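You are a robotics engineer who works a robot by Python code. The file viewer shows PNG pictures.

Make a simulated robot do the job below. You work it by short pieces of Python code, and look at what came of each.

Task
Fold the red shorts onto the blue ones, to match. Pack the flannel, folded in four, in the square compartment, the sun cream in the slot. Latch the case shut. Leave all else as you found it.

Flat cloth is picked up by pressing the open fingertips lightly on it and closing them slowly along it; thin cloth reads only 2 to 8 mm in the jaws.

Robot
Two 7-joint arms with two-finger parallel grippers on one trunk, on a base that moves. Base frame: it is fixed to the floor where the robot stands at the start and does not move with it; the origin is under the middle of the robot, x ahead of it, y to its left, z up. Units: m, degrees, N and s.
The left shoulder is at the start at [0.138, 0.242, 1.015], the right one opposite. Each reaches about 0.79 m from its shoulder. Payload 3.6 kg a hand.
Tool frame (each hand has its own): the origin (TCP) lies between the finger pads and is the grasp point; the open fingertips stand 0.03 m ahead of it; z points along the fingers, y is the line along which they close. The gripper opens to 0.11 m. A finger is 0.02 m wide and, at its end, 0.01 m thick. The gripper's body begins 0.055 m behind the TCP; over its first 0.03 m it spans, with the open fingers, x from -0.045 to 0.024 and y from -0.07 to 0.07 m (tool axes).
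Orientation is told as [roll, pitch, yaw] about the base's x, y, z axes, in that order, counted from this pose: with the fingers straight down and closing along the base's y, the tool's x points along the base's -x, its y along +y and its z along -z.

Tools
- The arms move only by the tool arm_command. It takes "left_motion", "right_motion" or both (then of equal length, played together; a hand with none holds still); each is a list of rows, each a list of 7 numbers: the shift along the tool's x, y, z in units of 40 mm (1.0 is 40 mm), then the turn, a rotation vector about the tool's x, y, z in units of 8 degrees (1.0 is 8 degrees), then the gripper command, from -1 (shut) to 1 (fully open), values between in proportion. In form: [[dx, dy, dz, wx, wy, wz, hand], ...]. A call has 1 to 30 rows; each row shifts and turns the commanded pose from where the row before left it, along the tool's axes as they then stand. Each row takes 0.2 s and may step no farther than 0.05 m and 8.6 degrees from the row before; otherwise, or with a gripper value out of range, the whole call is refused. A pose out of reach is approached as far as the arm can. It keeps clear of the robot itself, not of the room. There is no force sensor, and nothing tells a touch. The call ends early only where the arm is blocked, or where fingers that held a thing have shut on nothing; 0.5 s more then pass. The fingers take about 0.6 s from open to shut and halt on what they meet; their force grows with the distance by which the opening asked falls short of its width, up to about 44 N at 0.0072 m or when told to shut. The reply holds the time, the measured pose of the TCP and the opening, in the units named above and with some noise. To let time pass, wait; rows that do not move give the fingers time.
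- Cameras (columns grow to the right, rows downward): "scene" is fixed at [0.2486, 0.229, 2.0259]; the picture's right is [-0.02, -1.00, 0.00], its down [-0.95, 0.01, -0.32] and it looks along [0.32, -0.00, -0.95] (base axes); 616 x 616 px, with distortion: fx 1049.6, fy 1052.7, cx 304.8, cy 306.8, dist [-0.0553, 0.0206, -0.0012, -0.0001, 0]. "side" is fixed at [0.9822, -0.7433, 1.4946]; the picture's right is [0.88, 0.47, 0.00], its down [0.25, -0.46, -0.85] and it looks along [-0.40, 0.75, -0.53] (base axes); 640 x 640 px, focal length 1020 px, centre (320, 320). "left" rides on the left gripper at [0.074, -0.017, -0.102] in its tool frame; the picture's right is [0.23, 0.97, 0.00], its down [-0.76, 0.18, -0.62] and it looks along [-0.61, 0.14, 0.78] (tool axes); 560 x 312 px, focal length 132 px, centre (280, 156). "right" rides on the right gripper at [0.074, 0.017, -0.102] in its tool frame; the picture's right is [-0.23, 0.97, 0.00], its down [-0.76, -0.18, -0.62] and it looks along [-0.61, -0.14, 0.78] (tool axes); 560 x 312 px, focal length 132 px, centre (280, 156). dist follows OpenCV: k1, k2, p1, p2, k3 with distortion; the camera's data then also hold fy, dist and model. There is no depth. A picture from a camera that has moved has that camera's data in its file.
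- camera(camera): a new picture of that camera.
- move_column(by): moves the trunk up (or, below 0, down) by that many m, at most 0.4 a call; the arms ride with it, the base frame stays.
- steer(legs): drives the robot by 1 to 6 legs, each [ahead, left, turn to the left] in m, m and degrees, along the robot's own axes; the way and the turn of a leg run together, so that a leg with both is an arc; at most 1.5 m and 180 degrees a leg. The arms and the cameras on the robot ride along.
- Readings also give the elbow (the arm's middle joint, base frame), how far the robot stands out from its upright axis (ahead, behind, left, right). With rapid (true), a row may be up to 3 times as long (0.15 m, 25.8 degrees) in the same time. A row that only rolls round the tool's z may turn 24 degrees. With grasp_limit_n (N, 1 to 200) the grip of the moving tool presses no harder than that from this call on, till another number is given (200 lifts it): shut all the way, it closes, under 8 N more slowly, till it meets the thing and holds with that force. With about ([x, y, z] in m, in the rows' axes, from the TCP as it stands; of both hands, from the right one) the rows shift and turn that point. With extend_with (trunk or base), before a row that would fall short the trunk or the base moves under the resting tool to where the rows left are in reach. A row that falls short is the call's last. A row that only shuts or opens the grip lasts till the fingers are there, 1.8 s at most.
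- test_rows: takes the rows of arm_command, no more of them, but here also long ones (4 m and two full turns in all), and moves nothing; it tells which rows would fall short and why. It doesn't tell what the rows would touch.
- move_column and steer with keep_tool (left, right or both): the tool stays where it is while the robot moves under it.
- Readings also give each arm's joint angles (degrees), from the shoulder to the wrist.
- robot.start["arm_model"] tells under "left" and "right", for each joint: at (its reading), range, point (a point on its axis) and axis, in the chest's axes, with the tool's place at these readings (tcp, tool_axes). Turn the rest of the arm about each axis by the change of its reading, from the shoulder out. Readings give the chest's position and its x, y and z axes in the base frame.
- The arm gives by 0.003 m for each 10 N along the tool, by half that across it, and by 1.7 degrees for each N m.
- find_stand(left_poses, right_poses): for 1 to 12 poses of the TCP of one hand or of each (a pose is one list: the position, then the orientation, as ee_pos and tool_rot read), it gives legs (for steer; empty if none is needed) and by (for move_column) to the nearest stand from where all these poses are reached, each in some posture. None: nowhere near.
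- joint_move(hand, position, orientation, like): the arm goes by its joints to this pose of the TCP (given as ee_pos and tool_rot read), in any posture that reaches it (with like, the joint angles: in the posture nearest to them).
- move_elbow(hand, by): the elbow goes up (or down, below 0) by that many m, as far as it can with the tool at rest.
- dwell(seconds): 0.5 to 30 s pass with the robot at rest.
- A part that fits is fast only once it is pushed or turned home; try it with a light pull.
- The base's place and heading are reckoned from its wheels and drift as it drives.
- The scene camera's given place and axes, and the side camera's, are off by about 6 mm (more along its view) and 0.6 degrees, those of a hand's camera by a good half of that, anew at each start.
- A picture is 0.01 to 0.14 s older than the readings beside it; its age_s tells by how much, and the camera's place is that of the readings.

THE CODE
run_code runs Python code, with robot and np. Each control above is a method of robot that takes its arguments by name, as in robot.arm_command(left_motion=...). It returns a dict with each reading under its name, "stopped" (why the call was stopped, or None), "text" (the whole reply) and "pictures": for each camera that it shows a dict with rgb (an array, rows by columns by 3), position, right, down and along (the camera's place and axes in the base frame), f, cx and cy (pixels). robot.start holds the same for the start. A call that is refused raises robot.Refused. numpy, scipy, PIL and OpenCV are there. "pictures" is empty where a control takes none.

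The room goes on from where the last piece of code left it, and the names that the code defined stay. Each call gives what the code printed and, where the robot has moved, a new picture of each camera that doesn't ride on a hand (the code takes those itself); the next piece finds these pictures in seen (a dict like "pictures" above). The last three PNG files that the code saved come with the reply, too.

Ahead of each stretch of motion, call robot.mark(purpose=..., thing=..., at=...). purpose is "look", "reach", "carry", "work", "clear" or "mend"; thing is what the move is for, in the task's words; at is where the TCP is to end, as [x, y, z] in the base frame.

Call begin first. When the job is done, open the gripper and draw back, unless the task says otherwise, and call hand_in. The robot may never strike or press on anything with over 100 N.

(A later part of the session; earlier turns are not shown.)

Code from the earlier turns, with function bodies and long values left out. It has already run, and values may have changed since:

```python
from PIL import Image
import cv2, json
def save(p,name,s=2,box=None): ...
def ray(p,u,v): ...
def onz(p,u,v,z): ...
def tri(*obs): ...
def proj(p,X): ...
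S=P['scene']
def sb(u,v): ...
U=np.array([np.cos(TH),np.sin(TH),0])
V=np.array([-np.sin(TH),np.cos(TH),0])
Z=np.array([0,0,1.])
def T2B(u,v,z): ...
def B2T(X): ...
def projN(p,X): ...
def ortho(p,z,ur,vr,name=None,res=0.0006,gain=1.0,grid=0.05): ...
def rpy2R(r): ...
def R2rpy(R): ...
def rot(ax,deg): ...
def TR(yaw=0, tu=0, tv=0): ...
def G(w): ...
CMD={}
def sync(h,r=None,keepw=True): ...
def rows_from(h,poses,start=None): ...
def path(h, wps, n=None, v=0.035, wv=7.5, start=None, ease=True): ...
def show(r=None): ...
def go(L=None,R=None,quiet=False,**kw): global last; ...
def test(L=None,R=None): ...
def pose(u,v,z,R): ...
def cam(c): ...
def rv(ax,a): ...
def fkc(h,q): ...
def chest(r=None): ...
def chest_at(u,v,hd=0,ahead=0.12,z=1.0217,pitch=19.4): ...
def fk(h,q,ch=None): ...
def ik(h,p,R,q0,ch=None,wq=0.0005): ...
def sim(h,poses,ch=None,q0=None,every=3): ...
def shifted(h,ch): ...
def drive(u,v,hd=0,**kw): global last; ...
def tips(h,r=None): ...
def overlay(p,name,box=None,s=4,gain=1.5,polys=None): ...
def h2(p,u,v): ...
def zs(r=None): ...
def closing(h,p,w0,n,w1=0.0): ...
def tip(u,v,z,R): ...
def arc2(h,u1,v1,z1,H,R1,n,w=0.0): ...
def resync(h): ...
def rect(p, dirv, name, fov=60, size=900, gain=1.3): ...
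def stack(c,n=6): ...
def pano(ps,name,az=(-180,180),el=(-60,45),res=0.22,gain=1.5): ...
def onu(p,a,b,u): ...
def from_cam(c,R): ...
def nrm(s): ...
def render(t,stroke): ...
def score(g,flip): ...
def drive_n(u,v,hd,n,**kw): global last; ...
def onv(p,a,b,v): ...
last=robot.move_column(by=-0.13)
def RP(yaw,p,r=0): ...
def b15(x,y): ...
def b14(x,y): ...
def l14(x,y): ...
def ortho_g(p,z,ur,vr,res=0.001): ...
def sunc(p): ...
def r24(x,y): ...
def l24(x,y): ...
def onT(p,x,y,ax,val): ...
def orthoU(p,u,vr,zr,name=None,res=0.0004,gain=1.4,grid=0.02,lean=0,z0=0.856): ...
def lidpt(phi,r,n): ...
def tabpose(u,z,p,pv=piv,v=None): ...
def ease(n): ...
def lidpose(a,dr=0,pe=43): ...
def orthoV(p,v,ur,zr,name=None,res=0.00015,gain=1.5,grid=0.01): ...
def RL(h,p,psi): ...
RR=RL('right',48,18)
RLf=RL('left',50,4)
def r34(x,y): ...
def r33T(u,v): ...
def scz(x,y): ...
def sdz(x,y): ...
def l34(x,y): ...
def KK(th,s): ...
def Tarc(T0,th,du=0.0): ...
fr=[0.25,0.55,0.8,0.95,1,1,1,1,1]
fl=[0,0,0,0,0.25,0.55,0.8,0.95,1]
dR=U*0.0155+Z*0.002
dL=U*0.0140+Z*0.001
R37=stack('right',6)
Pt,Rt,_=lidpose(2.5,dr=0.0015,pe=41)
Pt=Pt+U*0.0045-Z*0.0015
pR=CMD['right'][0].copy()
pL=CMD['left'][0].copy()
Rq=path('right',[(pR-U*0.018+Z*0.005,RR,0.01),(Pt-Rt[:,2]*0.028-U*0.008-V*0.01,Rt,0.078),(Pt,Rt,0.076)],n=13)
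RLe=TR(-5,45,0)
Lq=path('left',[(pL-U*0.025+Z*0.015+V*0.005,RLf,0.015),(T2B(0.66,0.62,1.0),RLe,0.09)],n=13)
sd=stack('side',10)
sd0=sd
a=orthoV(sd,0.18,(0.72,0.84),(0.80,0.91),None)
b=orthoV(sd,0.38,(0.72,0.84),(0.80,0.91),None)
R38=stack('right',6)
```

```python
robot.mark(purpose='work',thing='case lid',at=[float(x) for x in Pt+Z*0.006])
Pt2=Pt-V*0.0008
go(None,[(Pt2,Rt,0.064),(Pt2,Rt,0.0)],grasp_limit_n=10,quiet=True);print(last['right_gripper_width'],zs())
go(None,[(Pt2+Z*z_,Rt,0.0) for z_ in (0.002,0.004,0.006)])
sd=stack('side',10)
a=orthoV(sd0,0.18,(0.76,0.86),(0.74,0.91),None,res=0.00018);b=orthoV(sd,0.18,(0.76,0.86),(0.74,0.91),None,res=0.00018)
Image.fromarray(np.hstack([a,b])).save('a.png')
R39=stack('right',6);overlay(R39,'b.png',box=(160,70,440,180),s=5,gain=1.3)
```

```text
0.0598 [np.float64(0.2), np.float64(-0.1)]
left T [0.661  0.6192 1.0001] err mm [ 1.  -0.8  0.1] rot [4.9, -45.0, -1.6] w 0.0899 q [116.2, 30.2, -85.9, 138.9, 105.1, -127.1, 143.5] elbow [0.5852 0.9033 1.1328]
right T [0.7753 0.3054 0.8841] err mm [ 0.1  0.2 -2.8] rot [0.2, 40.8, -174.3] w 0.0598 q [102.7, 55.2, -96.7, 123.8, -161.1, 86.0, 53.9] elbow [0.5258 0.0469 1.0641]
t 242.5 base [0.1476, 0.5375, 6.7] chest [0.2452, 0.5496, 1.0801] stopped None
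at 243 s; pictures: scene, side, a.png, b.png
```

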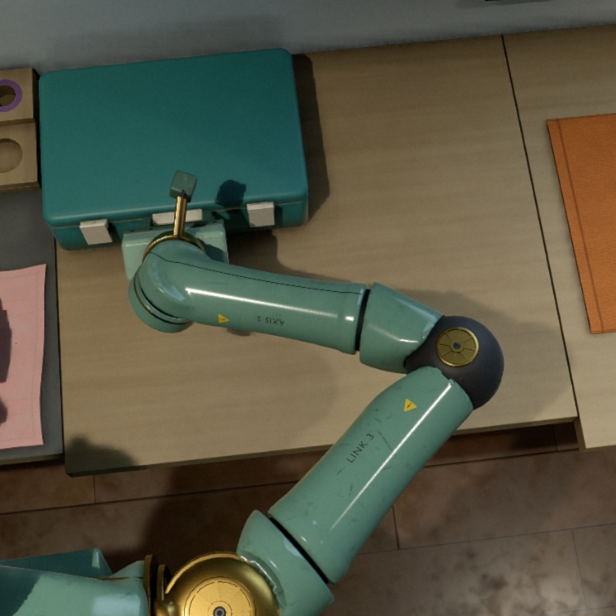

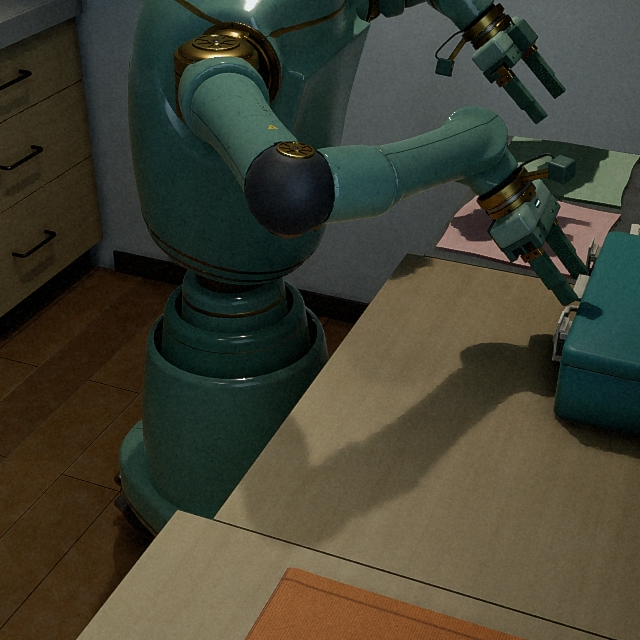

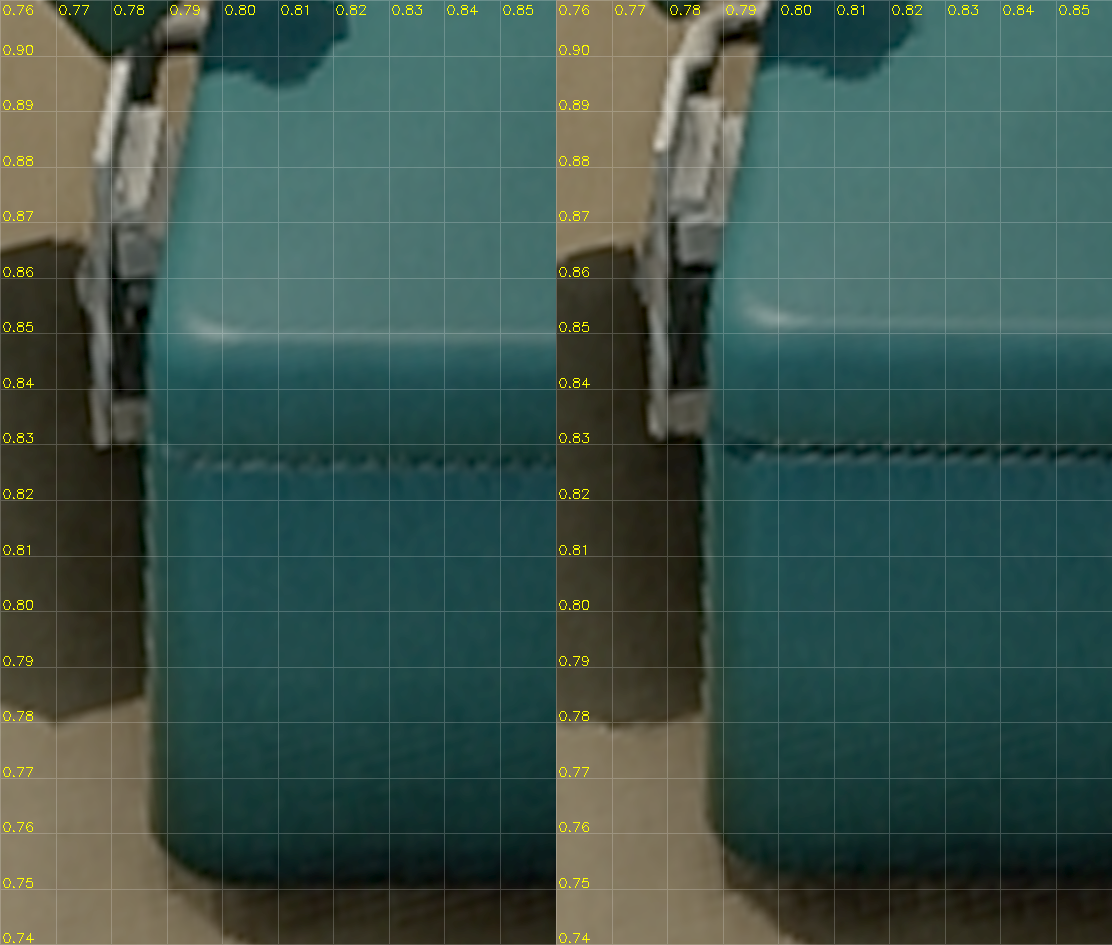

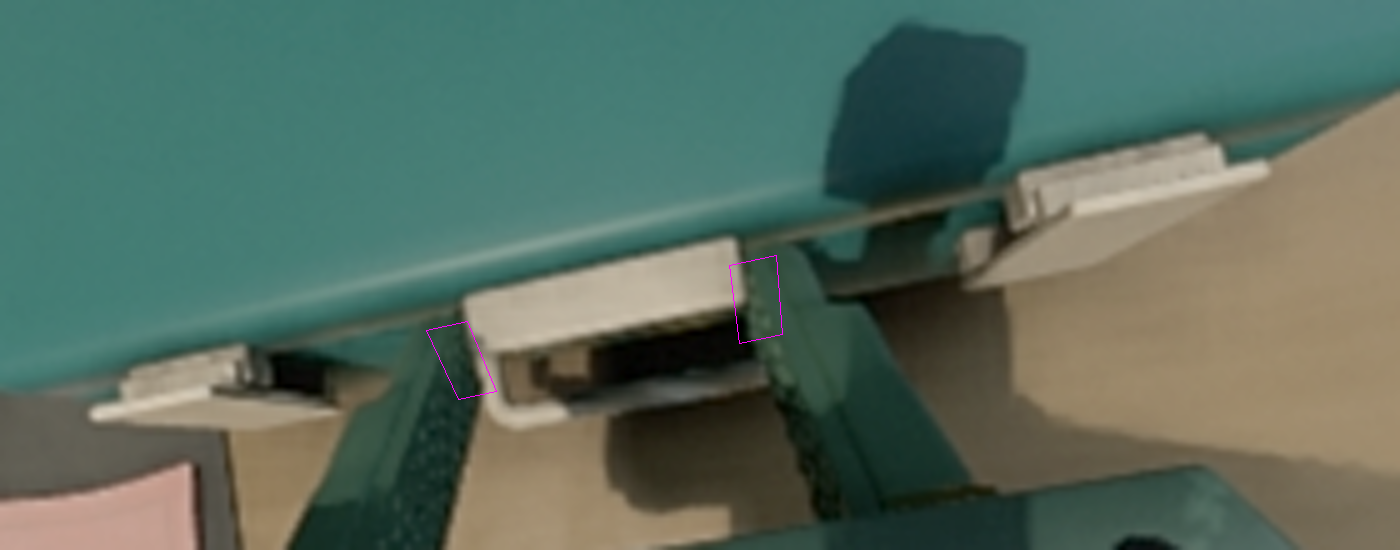

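```python
Re=TR(-180,35,8);pe_=T2B(0.65,0.17,1.0)
robot.mark(purpose='clear',thing='case',at=[float(x) for x in pe_])
go(None,[(Pt2+Z*z_,Rt,0.0) for z_ in (0.003,0.0005,-0.0005)]+[(Pt2-Z*0.0005,Rt,0.076),(Pt2-Z*0.0005,Rt,0.08)],quiet=True);print(last['right_gripper_width'],last['stopped'])
Rq=path('right',[(Pt2-Rt[:,2]*0.04,Rt,0.085),(pe_,Re,0.11)],v=0.03)
t=test(None,Rq)
if 'every row' in t['text']: go(None,Rq)
sd=stack('side',10);sc=stack('scene',6)
a=orthoV(sd,0.18,(0.74,0.84),(0.80,0.91),None);b=orthoV(sd,0.38,(0.74,0.84),(0.80,0.91),None)
Image.fromarray(np.hstack([a,b])).save('a.png')
Image.fromarray(np.hstack([cv2.resize(S['rgb'],None,fx=1.4,fy=1.4),cv2.resize(sc['rgb'],None,fx=1.4,fy=1.4)])).save('b.png')
Lf=stack('left',4);overlay(Lf,'c.png',s=2,gain=1.3,polys=[])
```

```text
0.0798 None
every row is in reach
left T [0.66   0.619  1.0002] err mm [-0.  -1.   0.2] rot [4.9, -45.0, -1.6] w 0.0899 q [116.1, 30.2, -86.0, 138.9, 104.9, -127.1, 143.5] elbow [0.5853 0.9033 1.1319]
right T [0.6491 0.1707 0.9996] err mm [-0.9  0.7 -0.4] rot [-9.7, 34.7, 179.9] w 0.1088 q [116.4, 95.2, -82.0, 138.4, -122.1, 87.8, 23.3] elbow [ 0.3254 -0.0313  1.08  ]
t 246.3 base [0.1476, 0.5375, 6.7] chest [0.2444, 0.5493, 1.0806] stopped None
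at 246 s; pictures: scene, side, a.png, b.png, c.png
```

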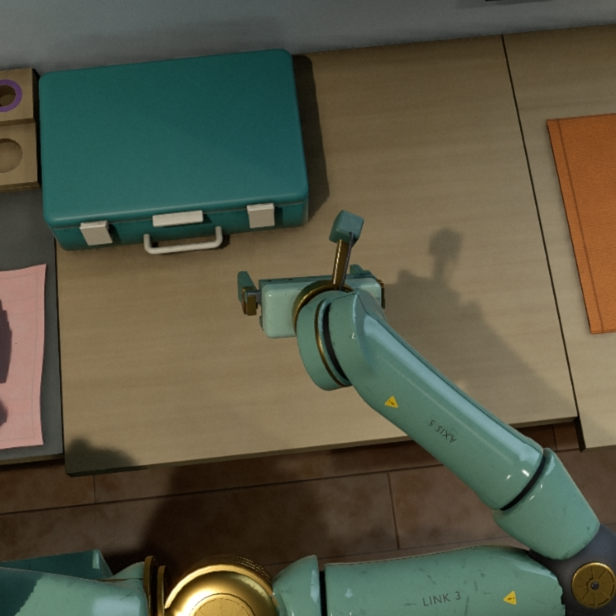

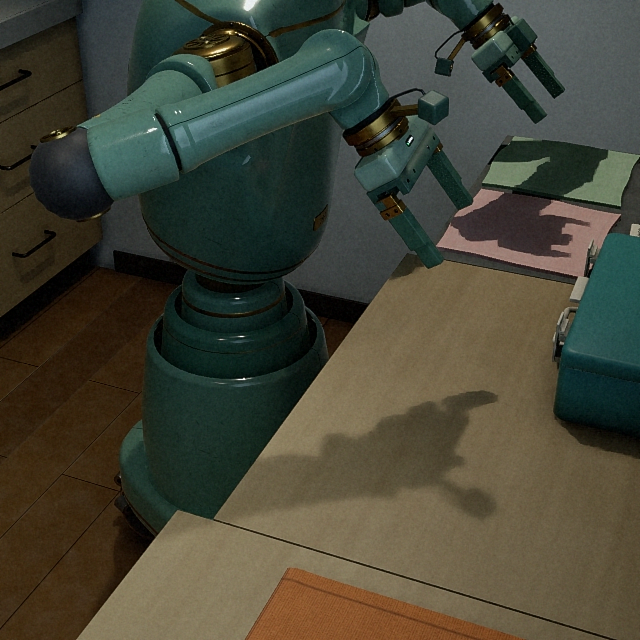

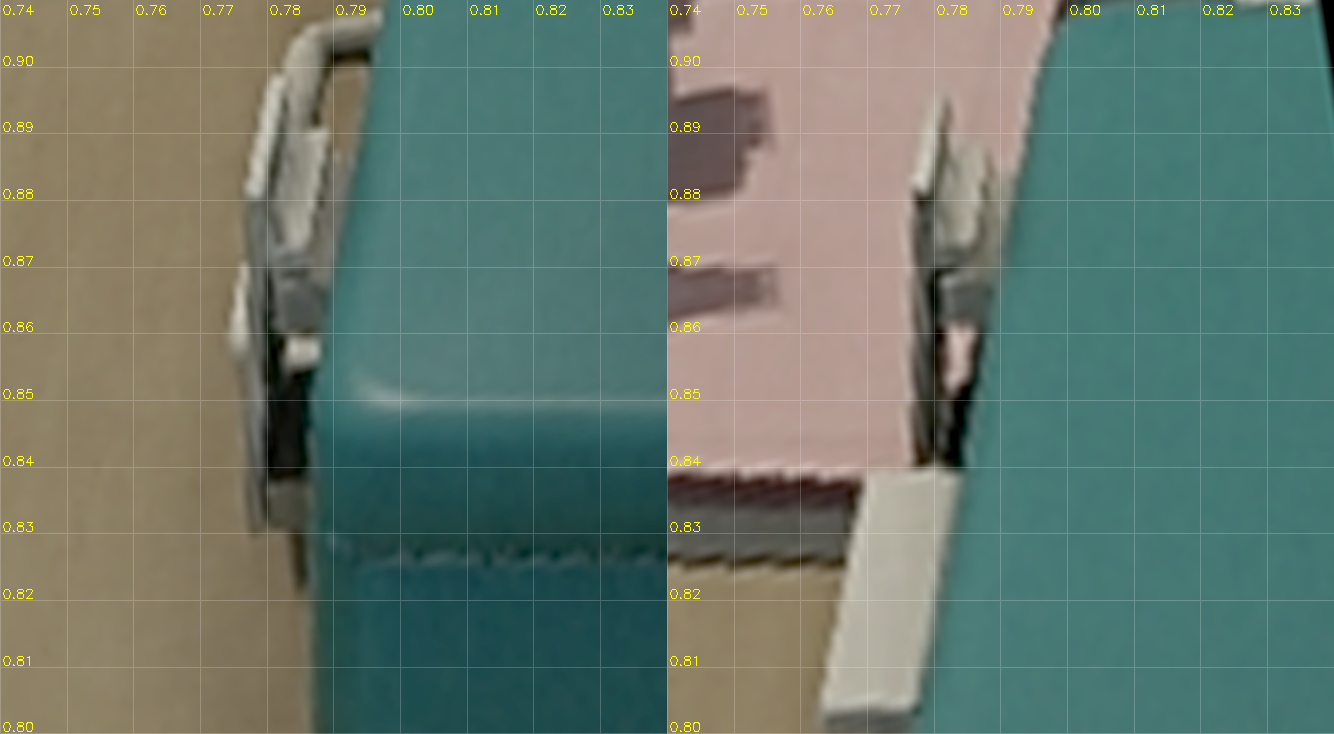

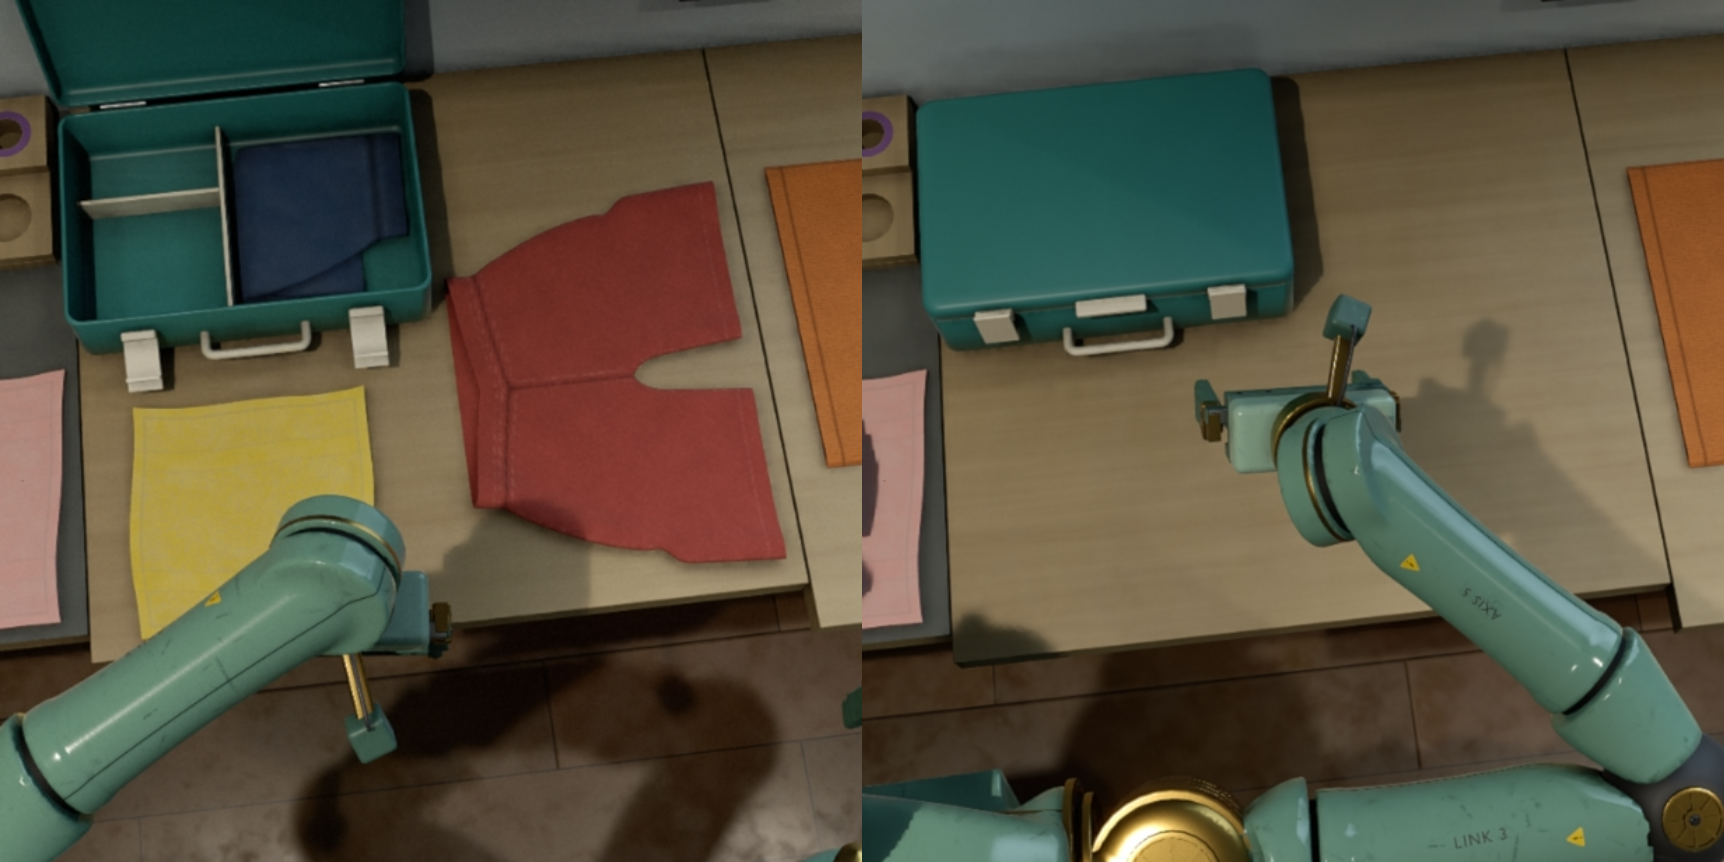

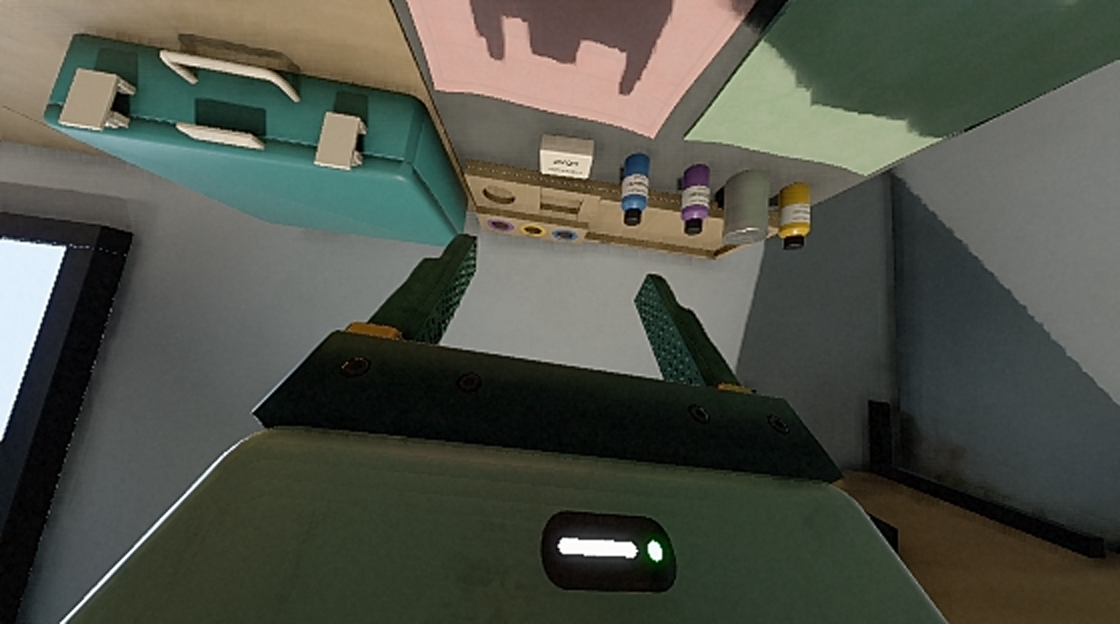

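Request:
hand_in()

```text
Handed in.
```

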